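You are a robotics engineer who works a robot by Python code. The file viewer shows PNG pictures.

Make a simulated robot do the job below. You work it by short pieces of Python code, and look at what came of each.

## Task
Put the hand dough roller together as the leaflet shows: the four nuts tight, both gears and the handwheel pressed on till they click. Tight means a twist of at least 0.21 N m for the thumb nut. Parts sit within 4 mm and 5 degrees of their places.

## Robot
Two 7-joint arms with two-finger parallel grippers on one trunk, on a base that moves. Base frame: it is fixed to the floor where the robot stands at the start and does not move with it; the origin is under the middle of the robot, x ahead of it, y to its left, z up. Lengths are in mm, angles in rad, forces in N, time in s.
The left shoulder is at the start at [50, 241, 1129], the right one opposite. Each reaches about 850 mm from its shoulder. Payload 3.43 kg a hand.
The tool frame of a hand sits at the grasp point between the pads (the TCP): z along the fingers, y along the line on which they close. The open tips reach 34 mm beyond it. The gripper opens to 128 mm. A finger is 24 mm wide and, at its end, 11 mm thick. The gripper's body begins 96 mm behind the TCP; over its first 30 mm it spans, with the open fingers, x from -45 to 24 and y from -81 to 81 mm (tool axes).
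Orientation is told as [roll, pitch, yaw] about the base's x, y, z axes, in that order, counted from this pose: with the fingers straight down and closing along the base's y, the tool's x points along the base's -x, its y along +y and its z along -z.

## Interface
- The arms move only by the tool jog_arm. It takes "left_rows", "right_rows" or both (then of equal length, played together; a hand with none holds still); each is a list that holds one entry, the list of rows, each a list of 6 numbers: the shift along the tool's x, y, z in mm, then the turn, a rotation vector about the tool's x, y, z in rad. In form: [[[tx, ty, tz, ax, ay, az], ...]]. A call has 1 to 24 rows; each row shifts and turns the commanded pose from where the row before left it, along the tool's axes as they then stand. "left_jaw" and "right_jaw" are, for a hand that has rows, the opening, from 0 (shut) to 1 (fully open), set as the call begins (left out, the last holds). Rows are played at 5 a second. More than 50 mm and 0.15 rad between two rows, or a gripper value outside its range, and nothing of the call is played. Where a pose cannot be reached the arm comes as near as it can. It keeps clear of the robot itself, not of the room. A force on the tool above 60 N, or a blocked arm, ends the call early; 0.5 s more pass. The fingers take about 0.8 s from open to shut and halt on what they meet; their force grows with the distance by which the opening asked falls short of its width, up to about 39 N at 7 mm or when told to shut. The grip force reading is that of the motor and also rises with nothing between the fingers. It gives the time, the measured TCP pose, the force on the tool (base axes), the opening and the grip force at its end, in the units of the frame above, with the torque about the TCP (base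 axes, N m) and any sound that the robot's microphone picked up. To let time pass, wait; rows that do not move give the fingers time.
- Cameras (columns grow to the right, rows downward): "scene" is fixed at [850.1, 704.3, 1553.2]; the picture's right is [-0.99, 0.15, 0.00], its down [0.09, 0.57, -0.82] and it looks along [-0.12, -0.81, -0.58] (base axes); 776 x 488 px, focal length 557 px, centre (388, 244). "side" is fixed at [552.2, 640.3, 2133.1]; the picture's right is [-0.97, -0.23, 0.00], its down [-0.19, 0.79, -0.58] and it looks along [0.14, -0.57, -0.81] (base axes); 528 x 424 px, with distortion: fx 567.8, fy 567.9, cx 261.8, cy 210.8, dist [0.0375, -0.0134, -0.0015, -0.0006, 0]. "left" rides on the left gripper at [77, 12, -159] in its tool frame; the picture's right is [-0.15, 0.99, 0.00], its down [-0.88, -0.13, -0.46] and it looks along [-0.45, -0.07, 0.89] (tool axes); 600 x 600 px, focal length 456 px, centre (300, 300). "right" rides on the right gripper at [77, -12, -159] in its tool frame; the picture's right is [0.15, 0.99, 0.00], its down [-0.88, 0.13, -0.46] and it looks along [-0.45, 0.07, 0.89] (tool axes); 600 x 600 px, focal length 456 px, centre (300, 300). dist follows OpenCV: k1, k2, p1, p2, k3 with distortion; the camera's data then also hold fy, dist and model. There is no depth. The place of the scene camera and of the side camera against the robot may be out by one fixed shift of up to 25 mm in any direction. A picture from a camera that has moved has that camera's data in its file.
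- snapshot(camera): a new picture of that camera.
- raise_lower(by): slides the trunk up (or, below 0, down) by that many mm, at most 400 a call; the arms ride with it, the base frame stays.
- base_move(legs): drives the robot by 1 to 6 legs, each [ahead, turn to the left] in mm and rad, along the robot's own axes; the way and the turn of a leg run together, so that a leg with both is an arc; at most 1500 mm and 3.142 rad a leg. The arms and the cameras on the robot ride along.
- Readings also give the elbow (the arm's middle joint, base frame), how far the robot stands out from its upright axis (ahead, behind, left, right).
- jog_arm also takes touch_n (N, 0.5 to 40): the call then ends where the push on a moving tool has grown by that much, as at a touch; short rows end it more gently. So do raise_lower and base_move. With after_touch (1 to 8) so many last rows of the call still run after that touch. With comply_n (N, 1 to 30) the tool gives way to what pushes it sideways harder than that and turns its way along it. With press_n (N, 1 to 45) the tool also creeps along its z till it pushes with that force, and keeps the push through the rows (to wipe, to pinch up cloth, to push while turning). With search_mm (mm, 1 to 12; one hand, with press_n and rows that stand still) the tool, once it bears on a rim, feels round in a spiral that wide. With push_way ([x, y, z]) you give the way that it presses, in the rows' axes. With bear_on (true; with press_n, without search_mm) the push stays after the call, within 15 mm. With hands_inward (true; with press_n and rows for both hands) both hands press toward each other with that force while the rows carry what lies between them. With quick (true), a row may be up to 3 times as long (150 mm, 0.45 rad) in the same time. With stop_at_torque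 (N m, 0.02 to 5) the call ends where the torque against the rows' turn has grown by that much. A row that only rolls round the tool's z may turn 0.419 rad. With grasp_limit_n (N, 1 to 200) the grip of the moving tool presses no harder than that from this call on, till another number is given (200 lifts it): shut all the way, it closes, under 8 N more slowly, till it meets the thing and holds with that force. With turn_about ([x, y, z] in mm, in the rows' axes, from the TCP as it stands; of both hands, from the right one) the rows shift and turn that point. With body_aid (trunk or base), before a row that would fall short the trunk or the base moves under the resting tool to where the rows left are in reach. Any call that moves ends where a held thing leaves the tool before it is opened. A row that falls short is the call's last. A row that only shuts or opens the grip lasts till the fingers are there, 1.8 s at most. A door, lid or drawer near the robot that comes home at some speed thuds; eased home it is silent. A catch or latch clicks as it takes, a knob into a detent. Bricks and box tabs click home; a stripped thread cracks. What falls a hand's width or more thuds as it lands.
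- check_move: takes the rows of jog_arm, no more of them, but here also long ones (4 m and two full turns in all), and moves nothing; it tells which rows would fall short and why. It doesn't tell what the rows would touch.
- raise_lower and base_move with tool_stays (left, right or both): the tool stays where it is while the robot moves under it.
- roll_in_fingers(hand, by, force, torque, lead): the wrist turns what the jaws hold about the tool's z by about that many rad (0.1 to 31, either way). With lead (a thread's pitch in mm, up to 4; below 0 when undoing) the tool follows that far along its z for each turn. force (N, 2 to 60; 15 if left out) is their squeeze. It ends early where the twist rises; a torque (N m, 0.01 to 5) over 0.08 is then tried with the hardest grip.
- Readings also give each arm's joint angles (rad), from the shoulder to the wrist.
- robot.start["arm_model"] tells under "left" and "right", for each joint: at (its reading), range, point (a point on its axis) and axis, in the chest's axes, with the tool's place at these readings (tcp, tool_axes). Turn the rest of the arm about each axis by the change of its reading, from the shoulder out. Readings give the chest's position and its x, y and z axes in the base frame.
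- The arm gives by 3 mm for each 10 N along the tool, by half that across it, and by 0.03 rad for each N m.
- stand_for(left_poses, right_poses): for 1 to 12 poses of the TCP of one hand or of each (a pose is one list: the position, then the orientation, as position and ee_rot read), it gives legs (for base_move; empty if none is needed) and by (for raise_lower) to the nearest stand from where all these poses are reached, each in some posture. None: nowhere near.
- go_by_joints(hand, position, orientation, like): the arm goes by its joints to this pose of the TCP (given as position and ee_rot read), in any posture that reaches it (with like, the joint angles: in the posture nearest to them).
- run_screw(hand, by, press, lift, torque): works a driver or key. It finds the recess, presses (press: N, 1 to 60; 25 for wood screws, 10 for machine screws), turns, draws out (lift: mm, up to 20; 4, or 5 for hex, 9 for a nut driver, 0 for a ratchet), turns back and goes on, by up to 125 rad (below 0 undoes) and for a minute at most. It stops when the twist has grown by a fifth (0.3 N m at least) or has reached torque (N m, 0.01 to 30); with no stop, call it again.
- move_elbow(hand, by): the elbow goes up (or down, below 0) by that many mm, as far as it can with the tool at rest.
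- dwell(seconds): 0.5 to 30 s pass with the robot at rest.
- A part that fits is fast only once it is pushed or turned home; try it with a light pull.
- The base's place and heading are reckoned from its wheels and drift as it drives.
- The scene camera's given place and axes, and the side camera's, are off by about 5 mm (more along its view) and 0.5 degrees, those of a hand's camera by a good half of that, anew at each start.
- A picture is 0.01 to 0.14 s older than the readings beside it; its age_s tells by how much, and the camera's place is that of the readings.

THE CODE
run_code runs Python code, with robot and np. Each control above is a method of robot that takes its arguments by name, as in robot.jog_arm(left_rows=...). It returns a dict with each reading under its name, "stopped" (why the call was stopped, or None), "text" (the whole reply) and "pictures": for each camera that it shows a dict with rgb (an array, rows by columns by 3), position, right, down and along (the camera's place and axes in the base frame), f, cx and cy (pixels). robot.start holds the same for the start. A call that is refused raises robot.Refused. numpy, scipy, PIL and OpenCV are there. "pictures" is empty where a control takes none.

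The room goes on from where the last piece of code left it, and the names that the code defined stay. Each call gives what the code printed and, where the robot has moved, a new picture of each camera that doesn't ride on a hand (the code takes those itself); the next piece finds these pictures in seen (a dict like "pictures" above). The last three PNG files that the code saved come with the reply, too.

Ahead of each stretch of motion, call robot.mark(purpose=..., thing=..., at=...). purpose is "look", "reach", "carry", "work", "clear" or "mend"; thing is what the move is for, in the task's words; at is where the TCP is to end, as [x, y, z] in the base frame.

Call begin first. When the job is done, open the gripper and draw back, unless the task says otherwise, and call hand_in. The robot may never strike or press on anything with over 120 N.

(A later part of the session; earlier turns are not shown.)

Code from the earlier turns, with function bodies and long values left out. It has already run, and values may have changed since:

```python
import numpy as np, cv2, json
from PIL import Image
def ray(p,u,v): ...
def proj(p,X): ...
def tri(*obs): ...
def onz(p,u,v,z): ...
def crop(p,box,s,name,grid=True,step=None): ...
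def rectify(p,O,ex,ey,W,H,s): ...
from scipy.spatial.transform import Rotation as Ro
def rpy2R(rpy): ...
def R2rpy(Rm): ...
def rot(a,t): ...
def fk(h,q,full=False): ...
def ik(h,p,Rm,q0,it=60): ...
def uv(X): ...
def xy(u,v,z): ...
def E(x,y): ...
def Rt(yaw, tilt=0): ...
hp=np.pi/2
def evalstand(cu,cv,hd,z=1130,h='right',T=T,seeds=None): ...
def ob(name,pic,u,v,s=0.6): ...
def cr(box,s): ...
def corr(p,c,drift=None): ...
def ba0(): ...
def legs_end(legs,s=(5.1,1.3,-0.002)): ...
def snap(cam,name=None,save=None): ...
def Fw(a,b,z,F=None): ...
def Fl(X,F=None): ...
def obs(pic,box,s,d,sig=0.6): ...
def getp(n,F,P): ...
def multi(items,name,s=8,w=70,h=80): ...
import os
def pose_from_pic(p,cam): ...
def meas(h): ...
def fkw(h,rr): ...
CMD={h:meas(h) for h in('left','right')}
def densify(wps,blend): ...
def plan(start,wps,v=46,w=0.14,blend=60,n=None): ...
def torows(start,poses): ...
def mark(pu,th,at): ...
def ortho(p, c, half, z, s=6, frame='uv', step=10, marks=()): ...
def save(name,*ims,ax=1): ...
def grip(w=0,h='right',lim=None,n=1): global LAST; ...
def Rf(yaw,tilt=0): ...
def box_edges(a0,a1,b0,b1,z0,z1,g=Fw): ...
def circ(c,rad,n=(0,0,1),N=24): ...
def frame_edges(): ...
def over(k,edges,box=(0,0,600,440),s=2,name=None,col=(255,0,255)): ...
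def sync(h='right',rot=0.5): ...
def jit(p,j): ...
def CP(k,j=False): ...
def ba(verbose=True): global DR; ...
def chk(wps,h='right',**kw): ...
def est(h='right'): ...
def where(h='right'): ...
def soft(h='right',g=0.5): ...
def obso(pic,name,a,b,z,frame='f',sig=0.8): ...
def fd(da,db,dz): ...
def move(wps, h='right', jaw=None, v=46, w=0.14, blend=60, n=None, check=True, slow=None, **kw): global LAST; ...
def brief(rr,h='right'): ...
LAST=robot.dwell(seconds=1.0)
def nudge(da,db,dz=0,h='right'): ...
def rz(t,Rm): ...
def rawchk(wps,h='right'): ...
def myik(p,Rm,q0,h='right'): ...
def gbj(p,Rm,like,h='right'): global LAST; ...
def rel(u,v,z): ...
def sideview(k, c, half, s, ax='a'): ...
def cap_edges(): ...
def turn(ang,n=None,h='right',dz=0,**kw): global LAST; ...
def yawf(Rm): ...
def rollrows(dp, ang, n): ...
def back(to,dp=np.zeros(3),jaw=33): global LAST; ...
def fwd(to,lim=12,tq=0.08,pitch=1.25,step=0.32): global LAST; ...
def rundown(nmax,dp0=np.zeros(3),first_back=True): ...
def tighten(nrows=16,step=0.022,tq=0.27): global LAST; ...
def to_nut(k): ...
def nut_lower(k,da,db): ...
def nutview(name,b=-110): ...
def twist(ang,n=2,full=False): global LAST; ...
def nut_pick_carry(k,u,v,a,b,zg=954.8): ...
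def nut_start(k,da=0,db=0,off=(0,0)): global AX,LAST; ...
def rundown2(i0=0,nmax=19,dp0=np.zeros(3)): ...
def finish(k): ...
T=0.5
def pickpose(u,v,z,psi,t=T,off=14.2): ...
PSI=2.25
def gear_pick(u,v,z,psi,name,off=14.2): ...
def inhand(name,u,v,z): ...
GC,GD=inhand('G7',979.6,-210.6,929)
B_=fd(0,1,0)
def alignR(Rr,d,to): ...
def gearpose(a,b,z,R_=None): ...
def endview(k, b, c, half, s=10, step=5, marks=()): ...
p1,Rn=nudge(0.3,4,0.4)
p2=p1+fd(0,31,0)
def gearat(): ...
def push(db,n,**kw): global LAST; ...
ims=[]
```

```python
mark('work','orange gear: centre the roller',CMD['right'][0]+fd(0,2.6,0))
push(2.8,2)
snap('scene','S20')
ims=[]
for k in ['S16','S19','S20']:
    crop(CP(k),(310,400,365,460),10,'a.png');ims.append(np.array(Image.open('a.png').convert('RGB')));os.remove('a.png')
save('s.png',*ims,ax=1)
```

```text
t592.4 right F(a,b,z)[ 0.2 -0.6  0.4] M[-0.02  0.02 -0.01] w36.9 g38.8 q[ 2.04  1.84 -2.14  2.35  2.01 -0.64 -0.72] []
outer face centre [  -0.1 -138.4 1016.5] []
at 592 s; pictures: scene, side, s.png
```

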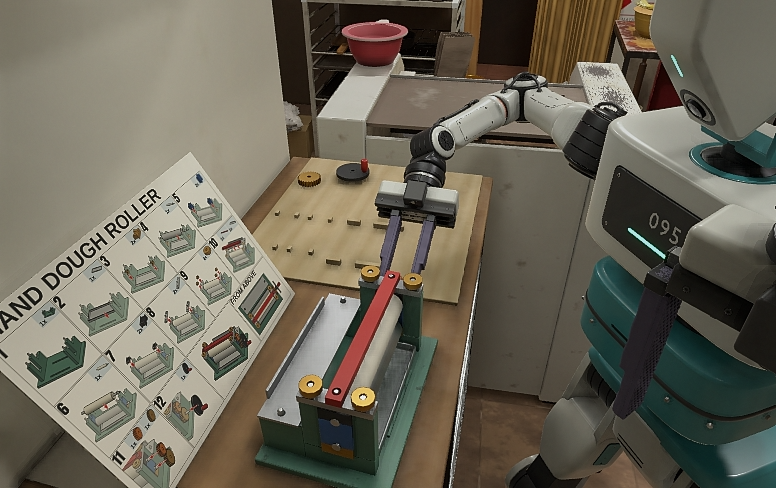

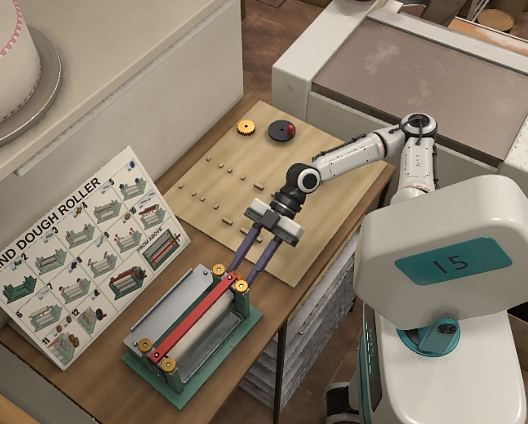

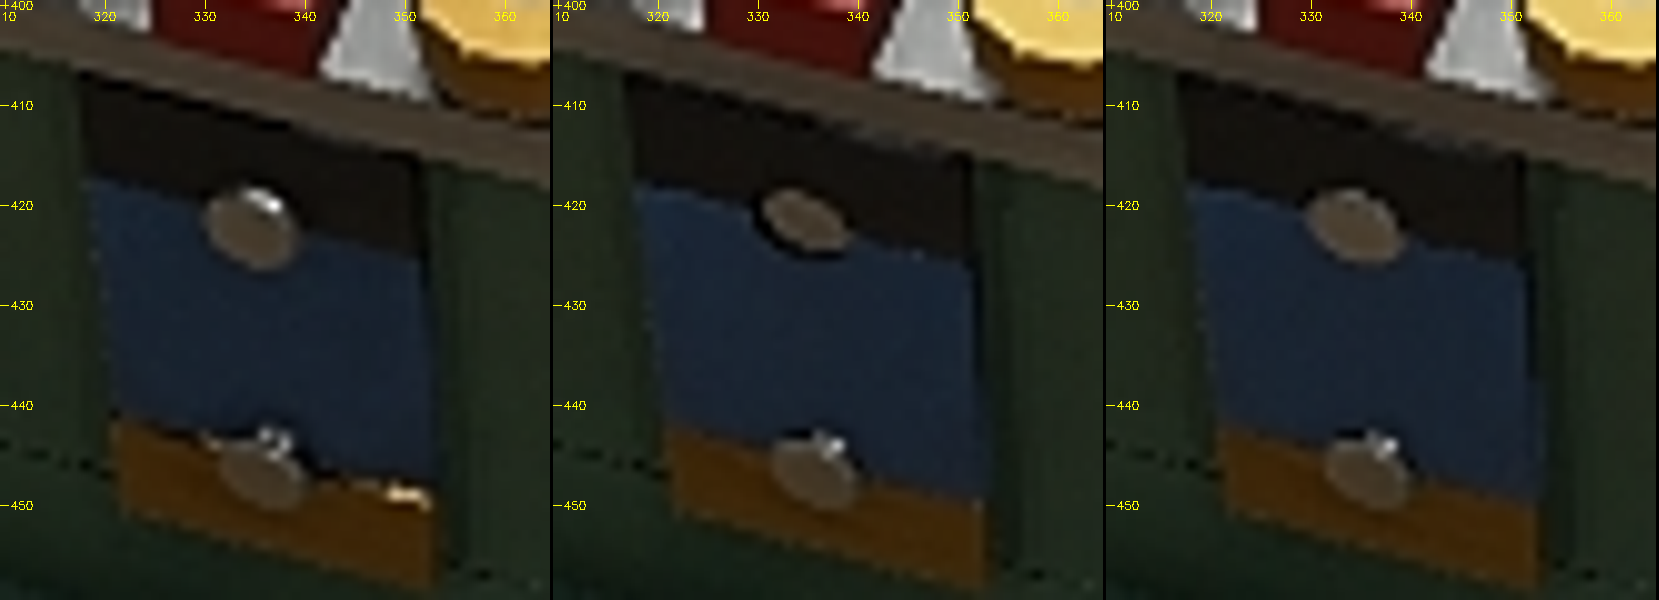

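```python
p,Rc=CMD['right']
pg,Rg=pickpose(978.8,-126.4,952.5,PSI)
mark('clear','orange gear',p+fd(0,-50,12))
grip(56,lim=200)
snap('right','R89')
mark('reach','yellow gear',pg)
move([(p+fd(0,-55,14),Rc),(xy(820,60,1055),Rt(1.85,0.25)),(pg+[0,0,72],Rg),(pg+[0,0,36],Rg)],jaw=68,blend=[30,90,25],slow=(8,5))
p=snap('right','R90','r.png')
save('o.png',ortho('R90',(979,-126),40,929,10,'uv'))
```

```text
t593.2 right F(a,b,z)[-0.5 -0.1 -0.2] M[0.   0.01 0.01] w56.2 g0.0 q[ 2.04  1.84 -2.14  2.35  2.01 -0.64 -0.72] []
t597.3 right F(a,b,z)[-0.7  0.3 -0.3] M[0.03 0.01 0.01] w67.7 g0.2 q[ 1.8   1.4  -1.82  1.14  1.14 -1.4  -1.88] []
   at uv[ 971.6 -114.   991.4] frame[ 332.3 -559.1  991.4] -cmd(uv): [1.7 1.3 2.9][-3  4 -3] [0.8 1.6 2.2][-2  4 -1] [2.8 0.8 2.5][-3  4 -1]
at 597 s; pictures: scene, side, r.png, o.png
```

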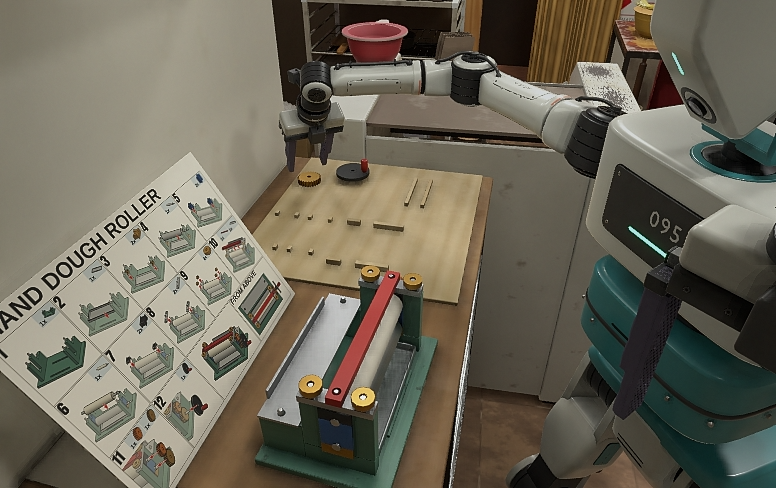

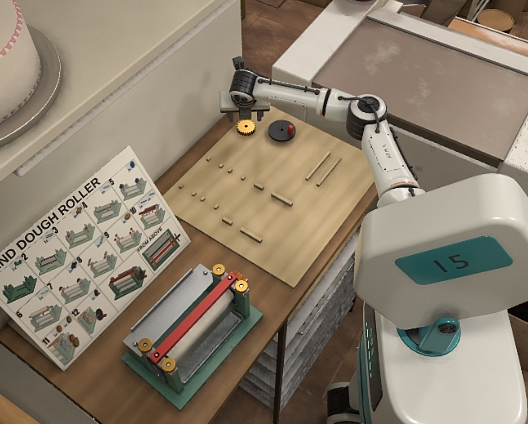

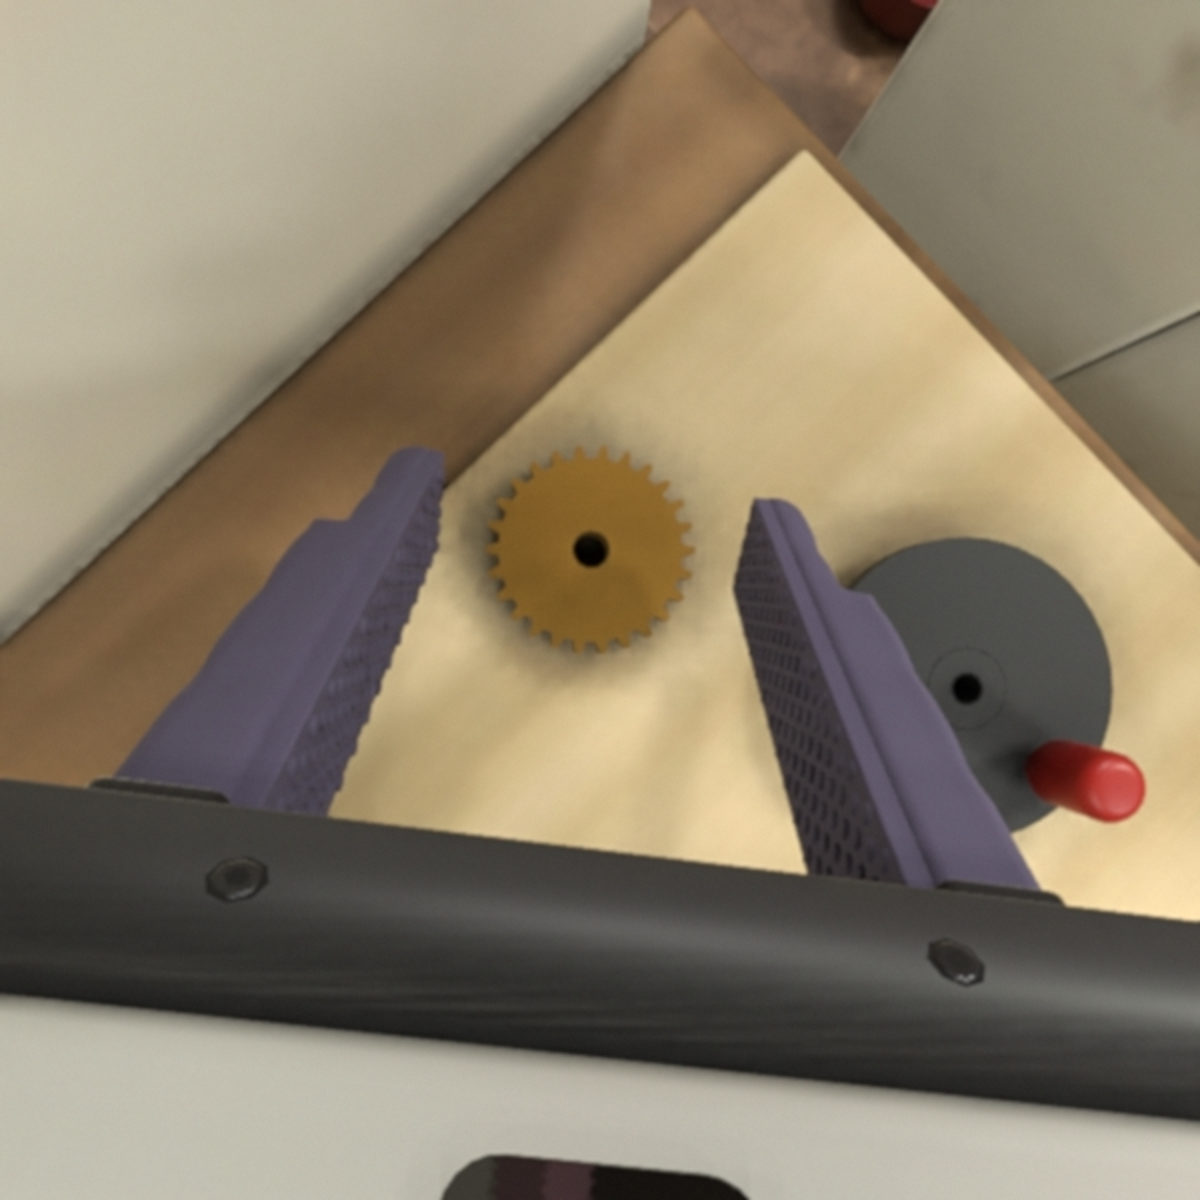

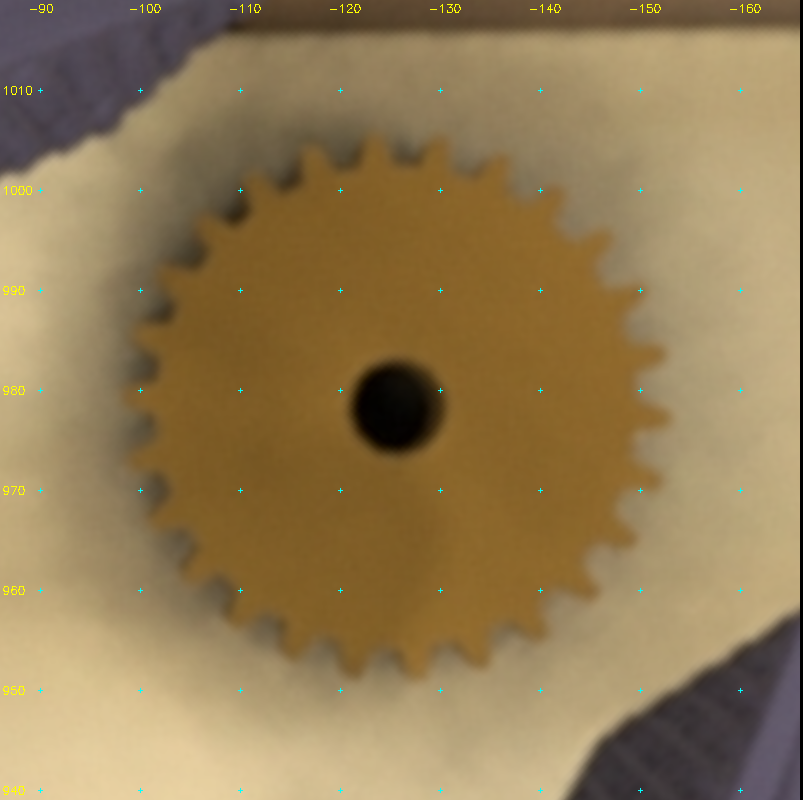

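```python
gear_pick(978.4,-125.7,952.5,PSI,'G8')
pm,Rm=meas('right');print(uv(pm))
save('o.png',ortho('G8',(979,-126),40,929,10,'uv'),endview('R89',-138.4,(0,1005),(40,40)),ax=1)
```

```text
t599.4 right F(a,b,z)[0.9 0.1 1.8] M[ 0.02 -0.06  0.03] w67.7 g0.3 q[ 1.71  1.41 -1.85  1.15  1.16 -1.3  -1.83] []
   at uv[ 968.9 -114.5  952.4] frame[ 329.7 -559.8  952.4] -cmd(uv): [1.1 1.5 2.4][-3  2 -1] [0.3 1.3 4.5][-2  2  0] [2.5 1.6 3.1][-4  1 -1]
t600.6 right F(a,b,z)[-0.8  1.4  2.7] M[ 0.06 -0.02 -0.03] w49.5 g39.1 q[ 1.71  1.41 -1.84  1.16  1.15 -1.3  -1.82] []
[ 968.35906758 -112.89753074  953.44213641]
at 601 s; pictures: scene, side, r.png, o.png
```

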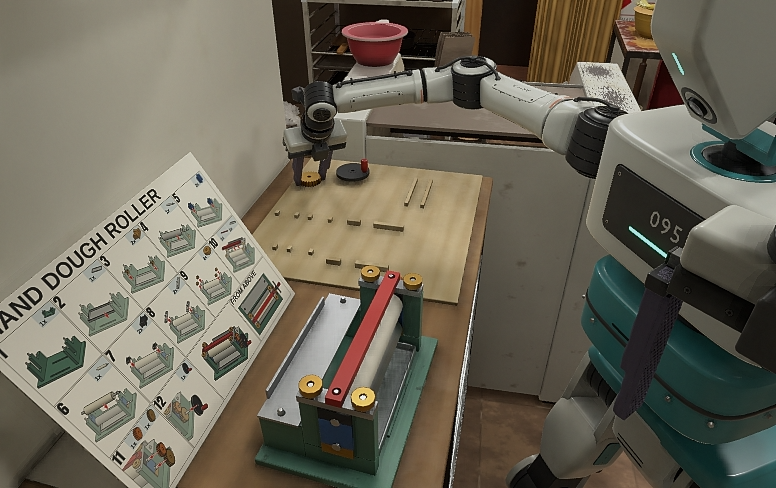

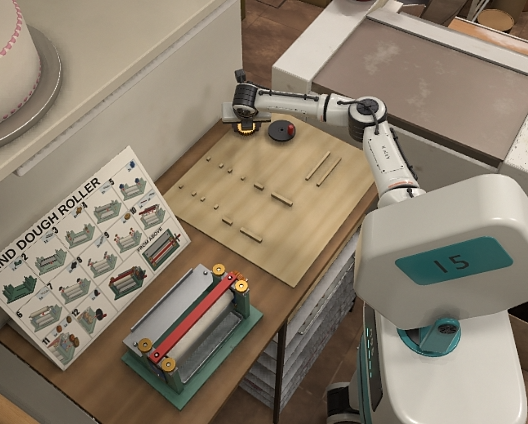

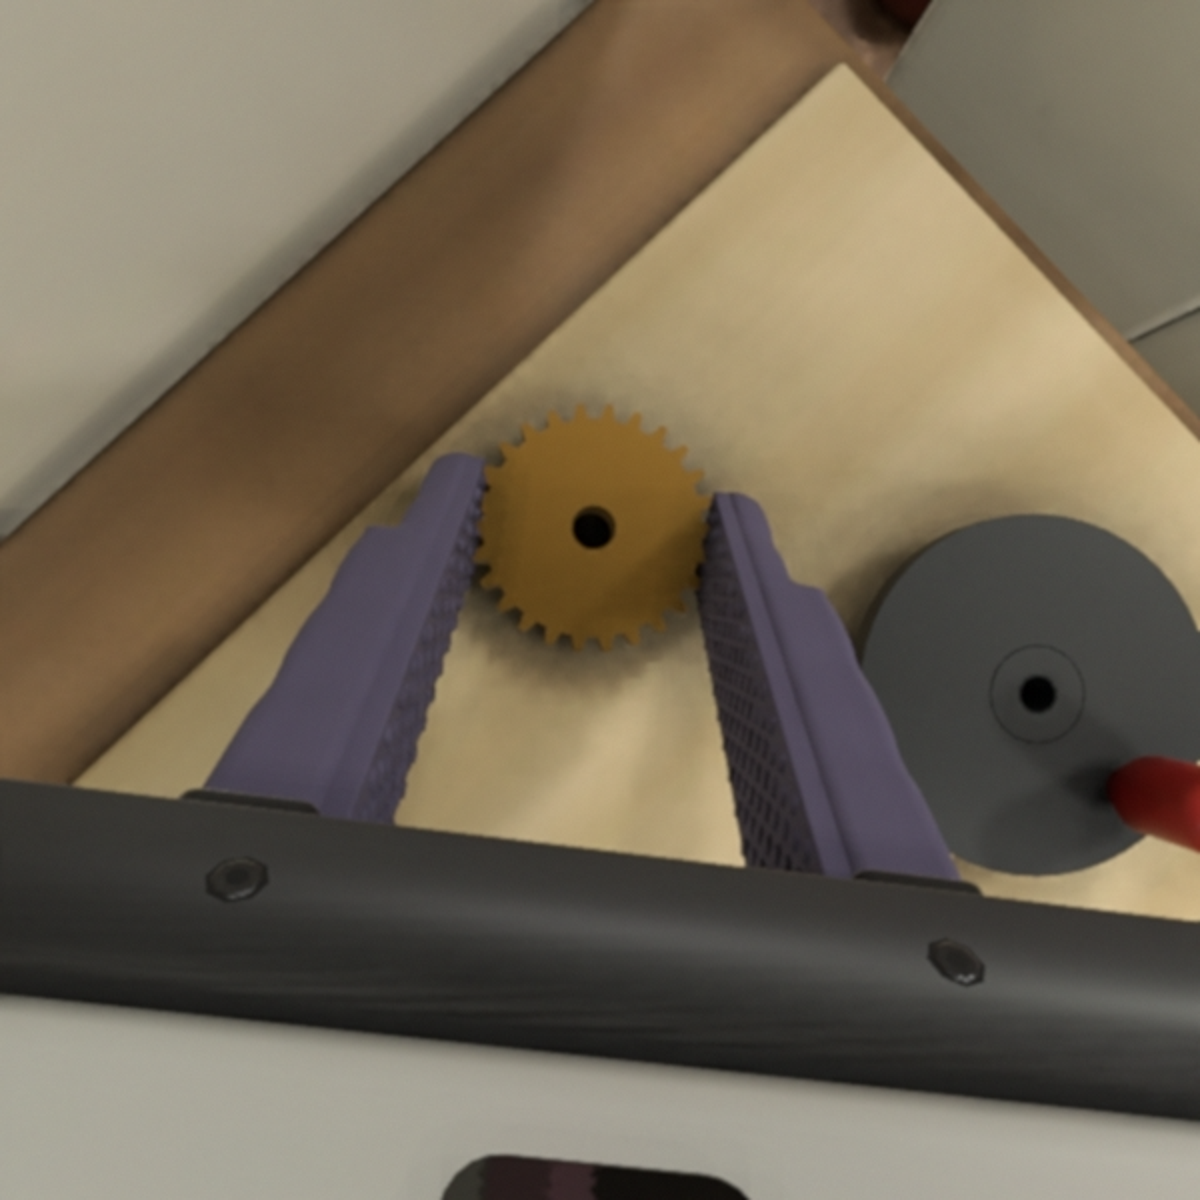

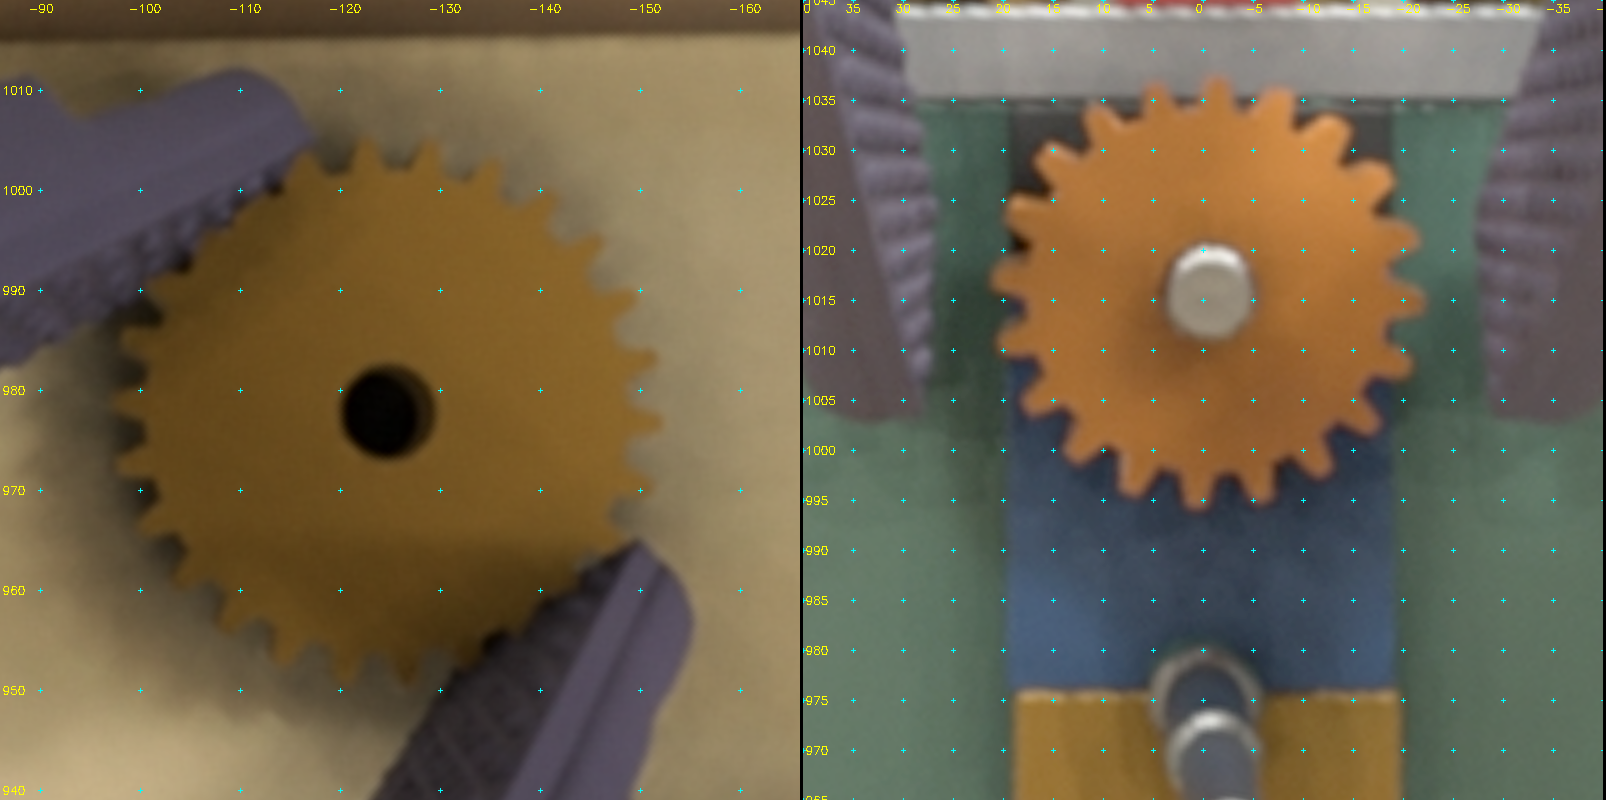

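```python
GC,GD=inhand('G8',977.9,-124.7,929);print(GC.round(1),GD.round(3),np.arctan2(-GD[0],GD[2]))
RP=Ro.from_rotvec(-0.077*B_).as_matrix()@alignR(Rf(hp,hp-T),GD,B_)
p,Rg=CMD['right']
mark('carry','yellow gear',gearpose(0,-175,969.4)[0])
W=[(p+[0,0,72],Rg),(xy(835,20,1045),Rt(1.85,0.22)),(gearpose(6,-275,985)[0],Rf(hp,0.92)),gearpose(0,-230,969.8),gearpose(0,-190,969.4)]
move(W,blend=[35,90,40,20],v=40,w=0.13,slow=(12,6))
p=snap('right','R91','r.png')
pm,Rm=meas('right');g=Fl(pm+Rm@GC);print('gear outer face centre',g.round(1),'axis',Fl(Rm@GD+Fw(0,0,0)).round(3))
save('o.png',endview('R91',g[1],(0,995),(24,45),marks=[(g[0],g[2],4.6)]),endview('R91',-165,(0,995),(24,45),marks=[(0,970.8,3.5)]),endview('R91',-143,(0,995),(24,45),marks=[(0,1016.8,4)]),ax=1)
```

```text
[ 1.4  0.  28.7] [-0.484  0.001  0.875] 0.5056173394297769
t605.2 right F(a,b,z)[-0.1  0.  -3.6] M[-0.07  0.   -0.01] w49.5 g39.3 q[ 2.01  2.08 -2.24  2.33  2.04 -0.7  -1.06] []
   at uv[654.6 245.7 984.5] frame[  -1.6 -215.1  984.5] -cmd(uv): [-0.5 -0.6 -0. ][0 3 3] [ 0.  -2.3 -0.2][0 4 5] [ 1.3 -1.1 -0.5][1 5 2]
gear outer face centre [  -0.5 -190.7  969.3] axis [-0.003  1.    -0.001]
at 605 s; pictures: scene, side, r.png, o.png
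```

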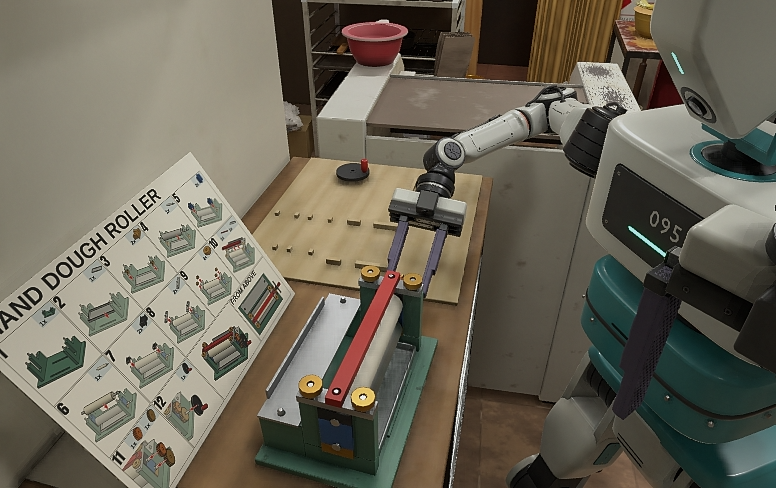

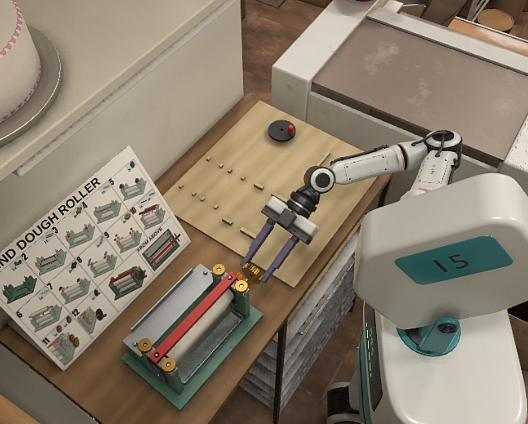

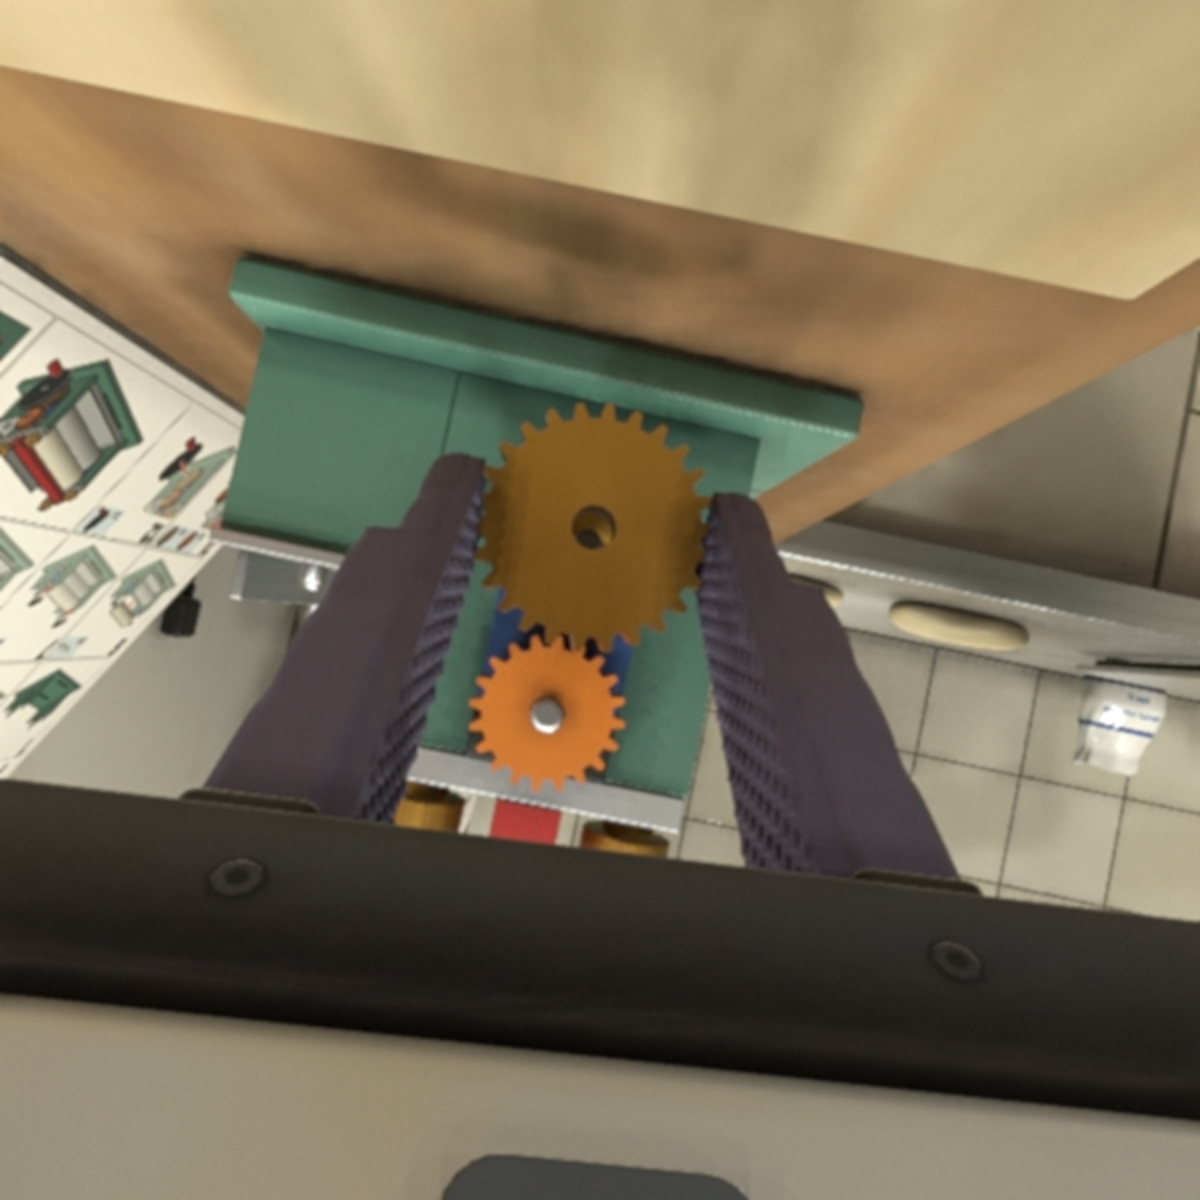

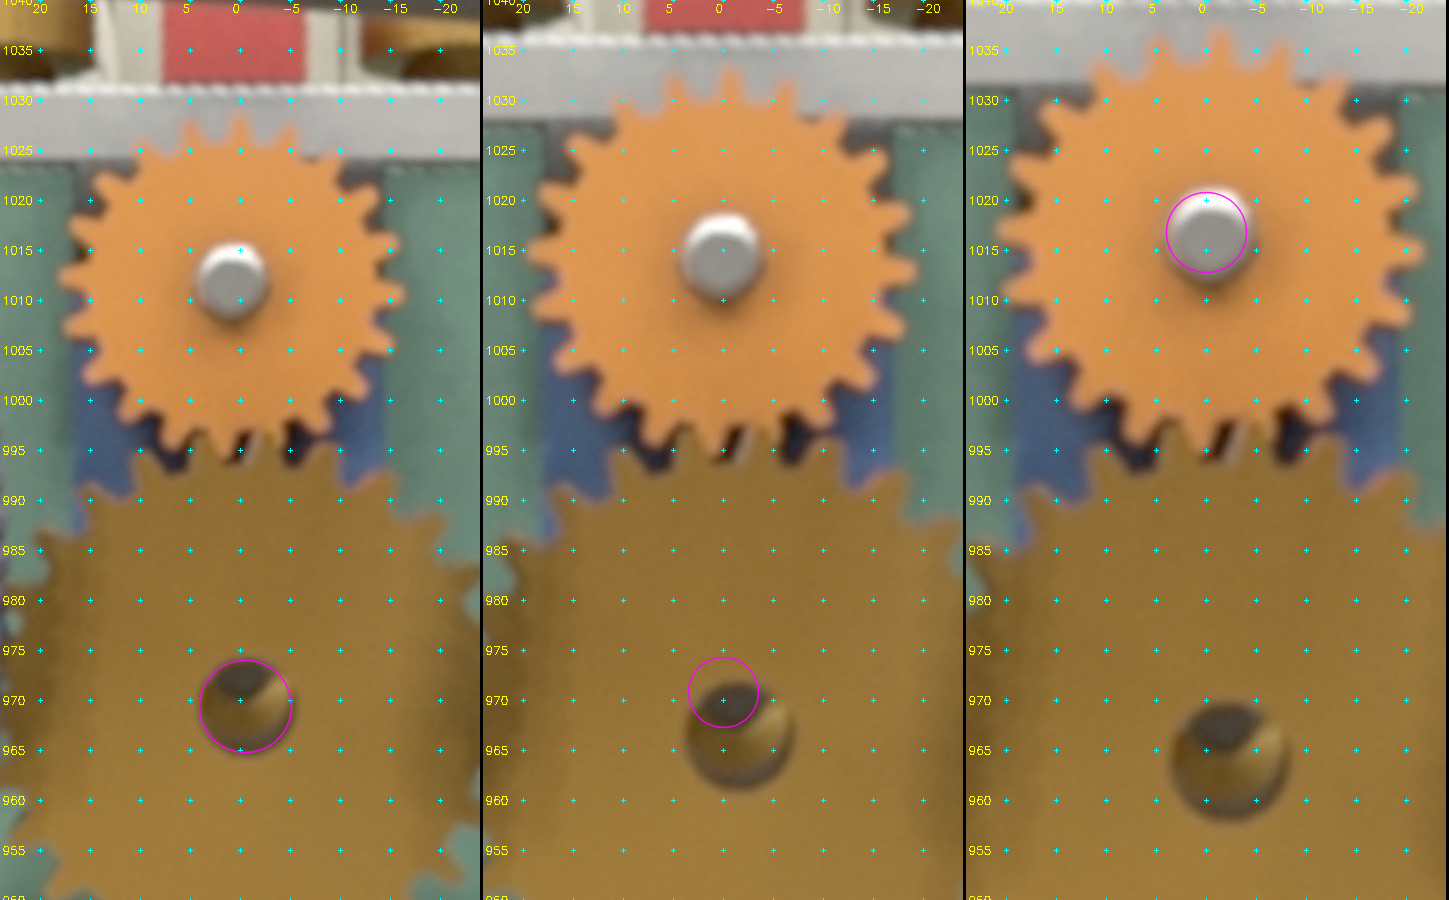

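```python
mark('work','yellow gear: press on',CMD['right'][0]+fd(0,55,1.3))
p1,Rn=nudge(0.1,4,1.3);p2=p1+fd(0,50,0)
move([(p1,Rn),(p2,Rn)],v=4.5,blend=1,check=False,touch_n=7)
gearat()
p=snap('right','R92','r.png')
```

```text
t608.3 right F(a,b,z)[-0.4 -1.8 -3.4] M[-0.11  0.04  0.01] w49.5 g38.6 q[ 1.84  1.8  -2.17  2.35  1.96 -0.42 -0.86] []
   at uv[658.5 299.5 986.7] frame[  -0.3 -161.2  986.7] -cmd(uv): [ 0.7 -0.8  0.9][-3  5  3] [ 0.7 -0.8  1.8][-2  4  0] [-0.7 -1.  -0.1][-3  4  5]
outer face centre [   0.3 -136.9  971.4] []
at 608 s; pictures: scene, side, r.png
```

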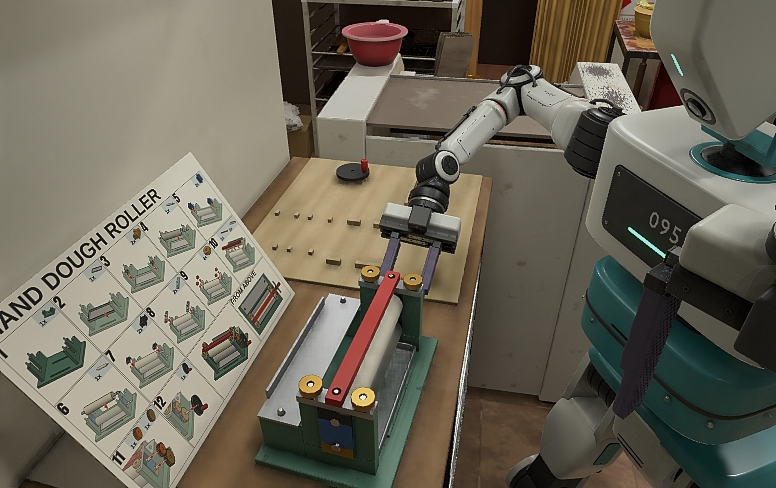

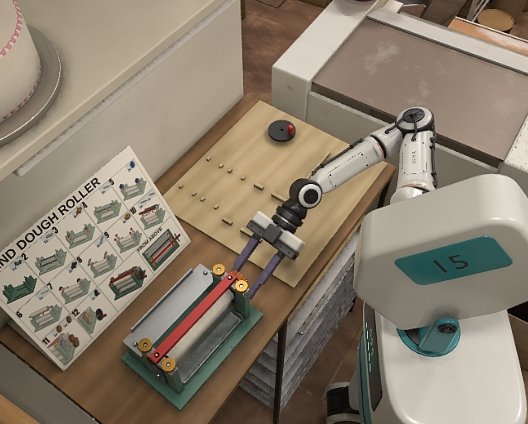

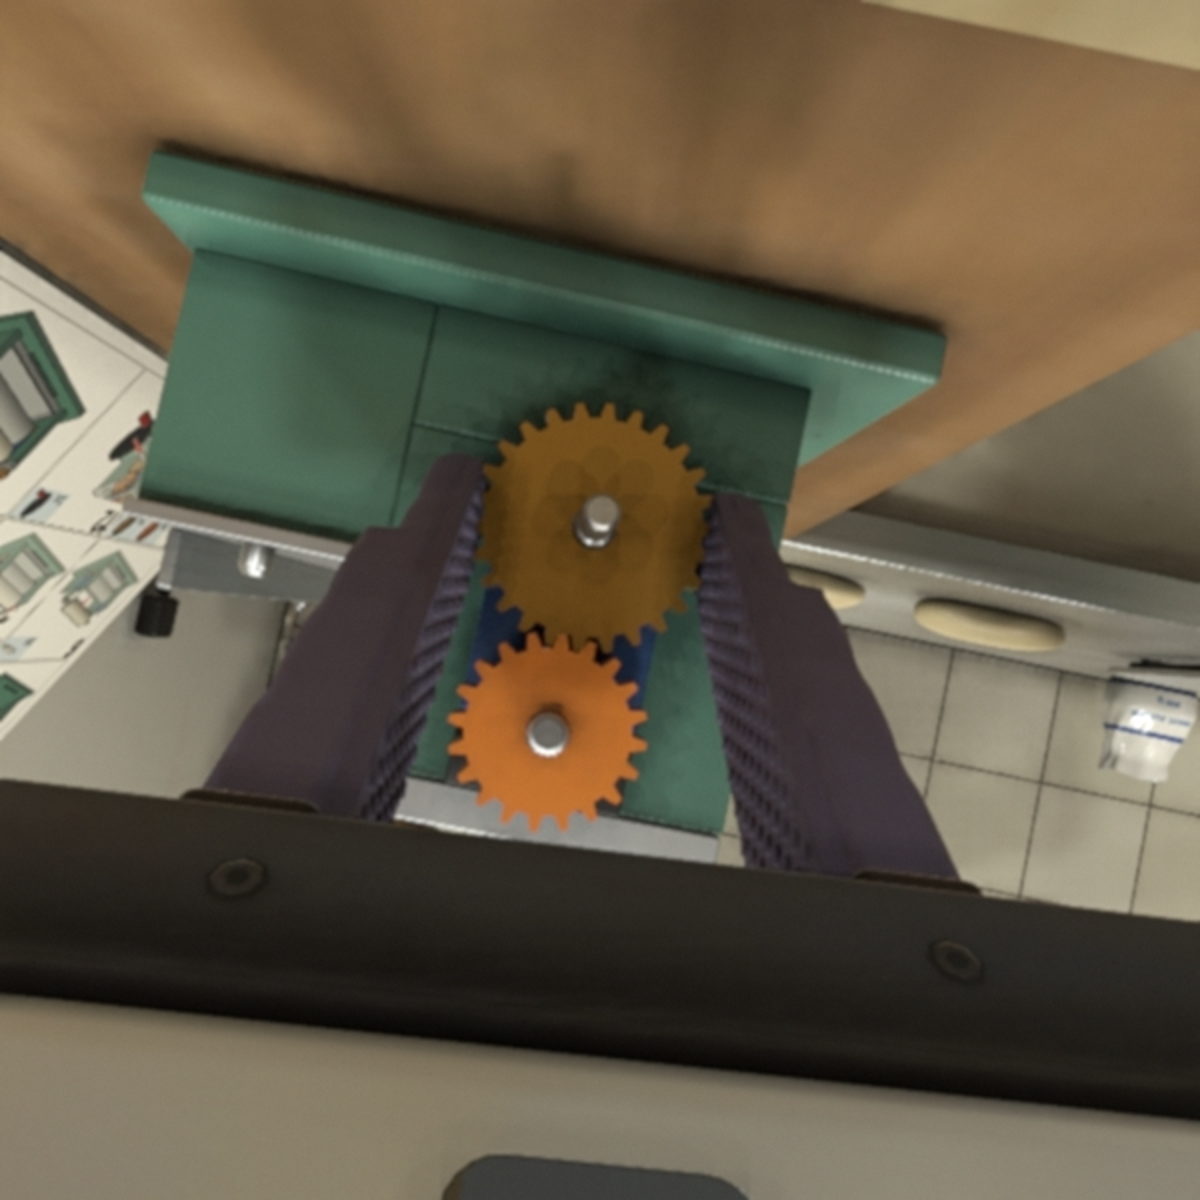

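```python
push(7.5,7,touch_n=22)
p=snap('right','R93','r.png');snap('scene','S21')
ims=[]
for k in ['S20','S21']:
    crop(CP(k),(310,400,365,465),10,'a.png');ims.append(np.array(Image.open('a.png').convert('RGB')));os.remove('a.png')
save('s.png',*ims,ax=1)
```

```text
t610.1 right F(a,b,z)[ -1.3 -17.1  -1.5] M[-0.29 -0.02  0.09] w49.5 g39.8 q[ 1.83  1.78 -2.15  2.35  1.94 -0.41 -0.83] ['heard: snap']
outer face centre [   0.5 -134.7  970.8] ['heard: snap']
at 610 s; pictures: scene, side, r.png, s.png
```

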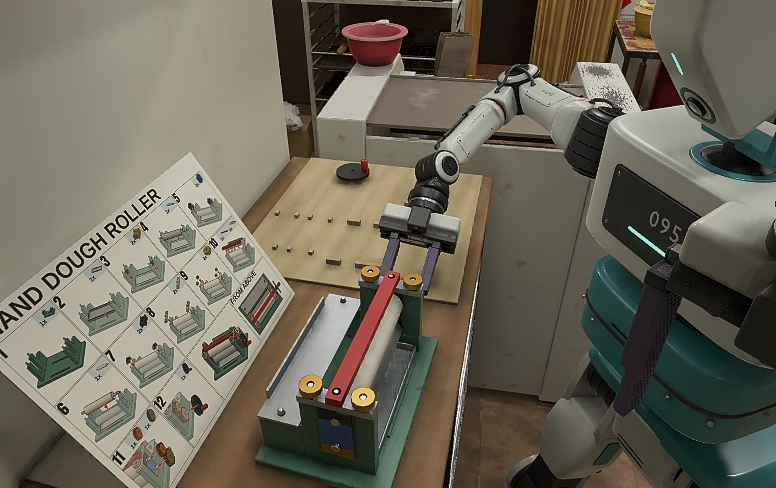

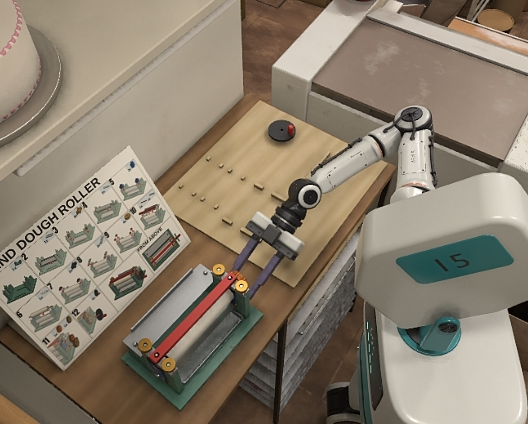

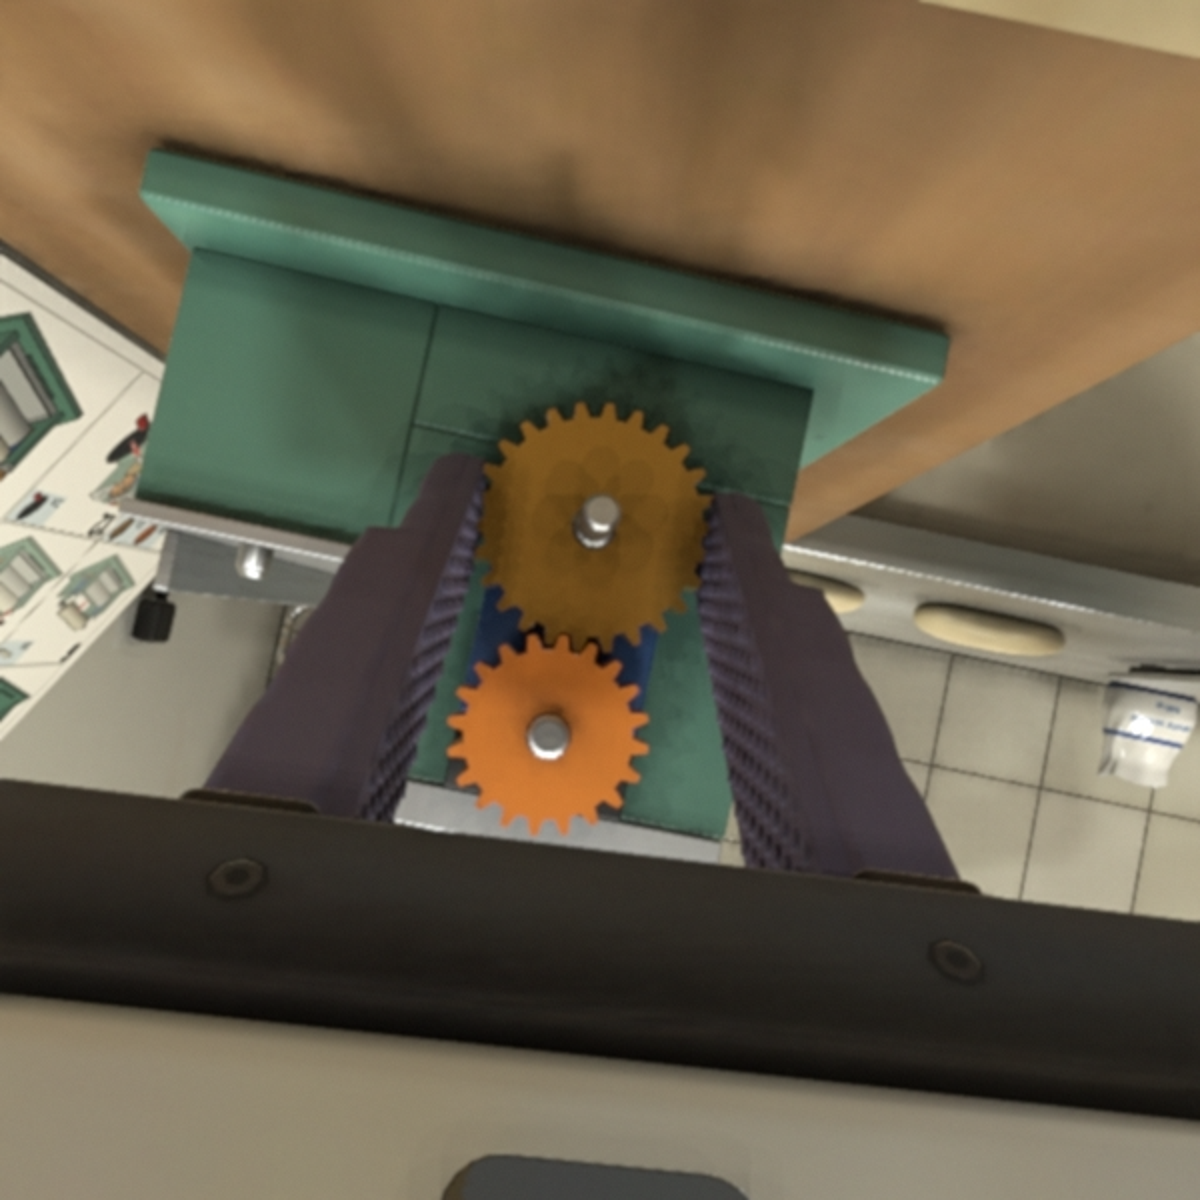

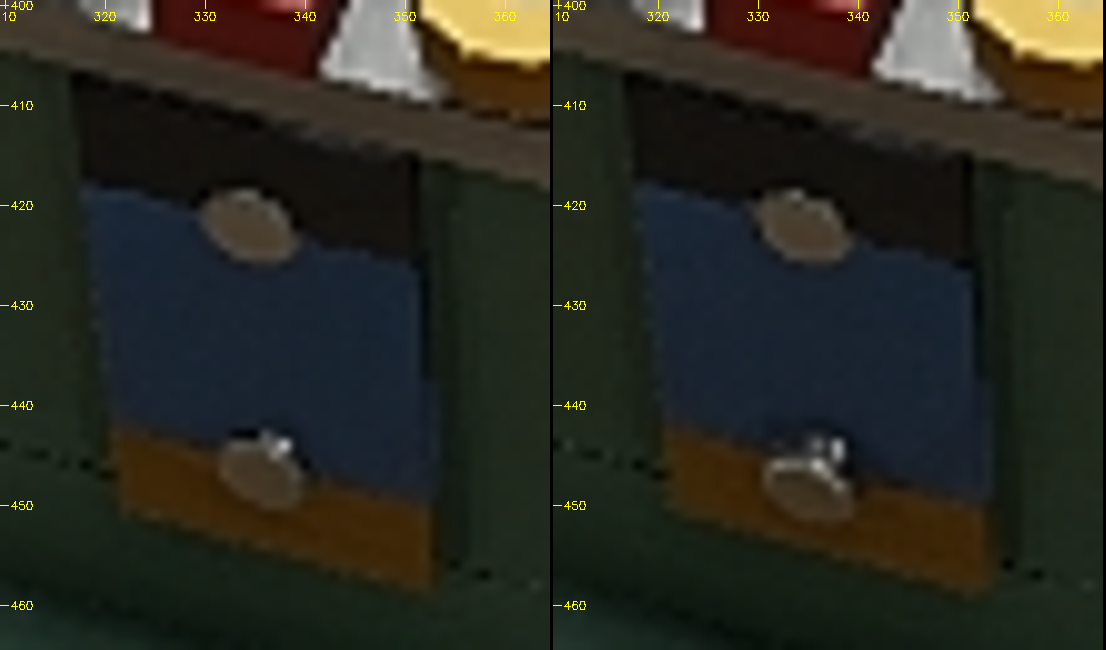

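```python
mark('work','yellow gear: light pull',CMD['right'][0]+fd(0,-11,0))
push(-11,5)
p=snap('right','R94');snap('scene','S22')
ims=[]
for k in ['S20','S21','S22']:
    crop(CP(k),(310,400,365,465),10,'a.png');ims.append(np.array(Image.open('a.png').convert('RGB')));os.remove('a.png')
save('s.png',*ims,ax=1)
save('o.png',ortho('G8',(883,-171),50,934,8,'uv'),ortho('R90',(883,-171),50,934,8,'uv'),ax=1)
```

```text
t611.6 right F(a,b,z)[ 0.3  1.1 -6.8] M[-0.2   0.02  0.01] w49.5 g39.3 q[ 1.83  1.82 -2.16  2.35  1.98 -0.44 -0.88] []
outer face centre [   0.4 -140.   971.4] []
at 612 s; pictures: scene, side, s.png, o.png
```

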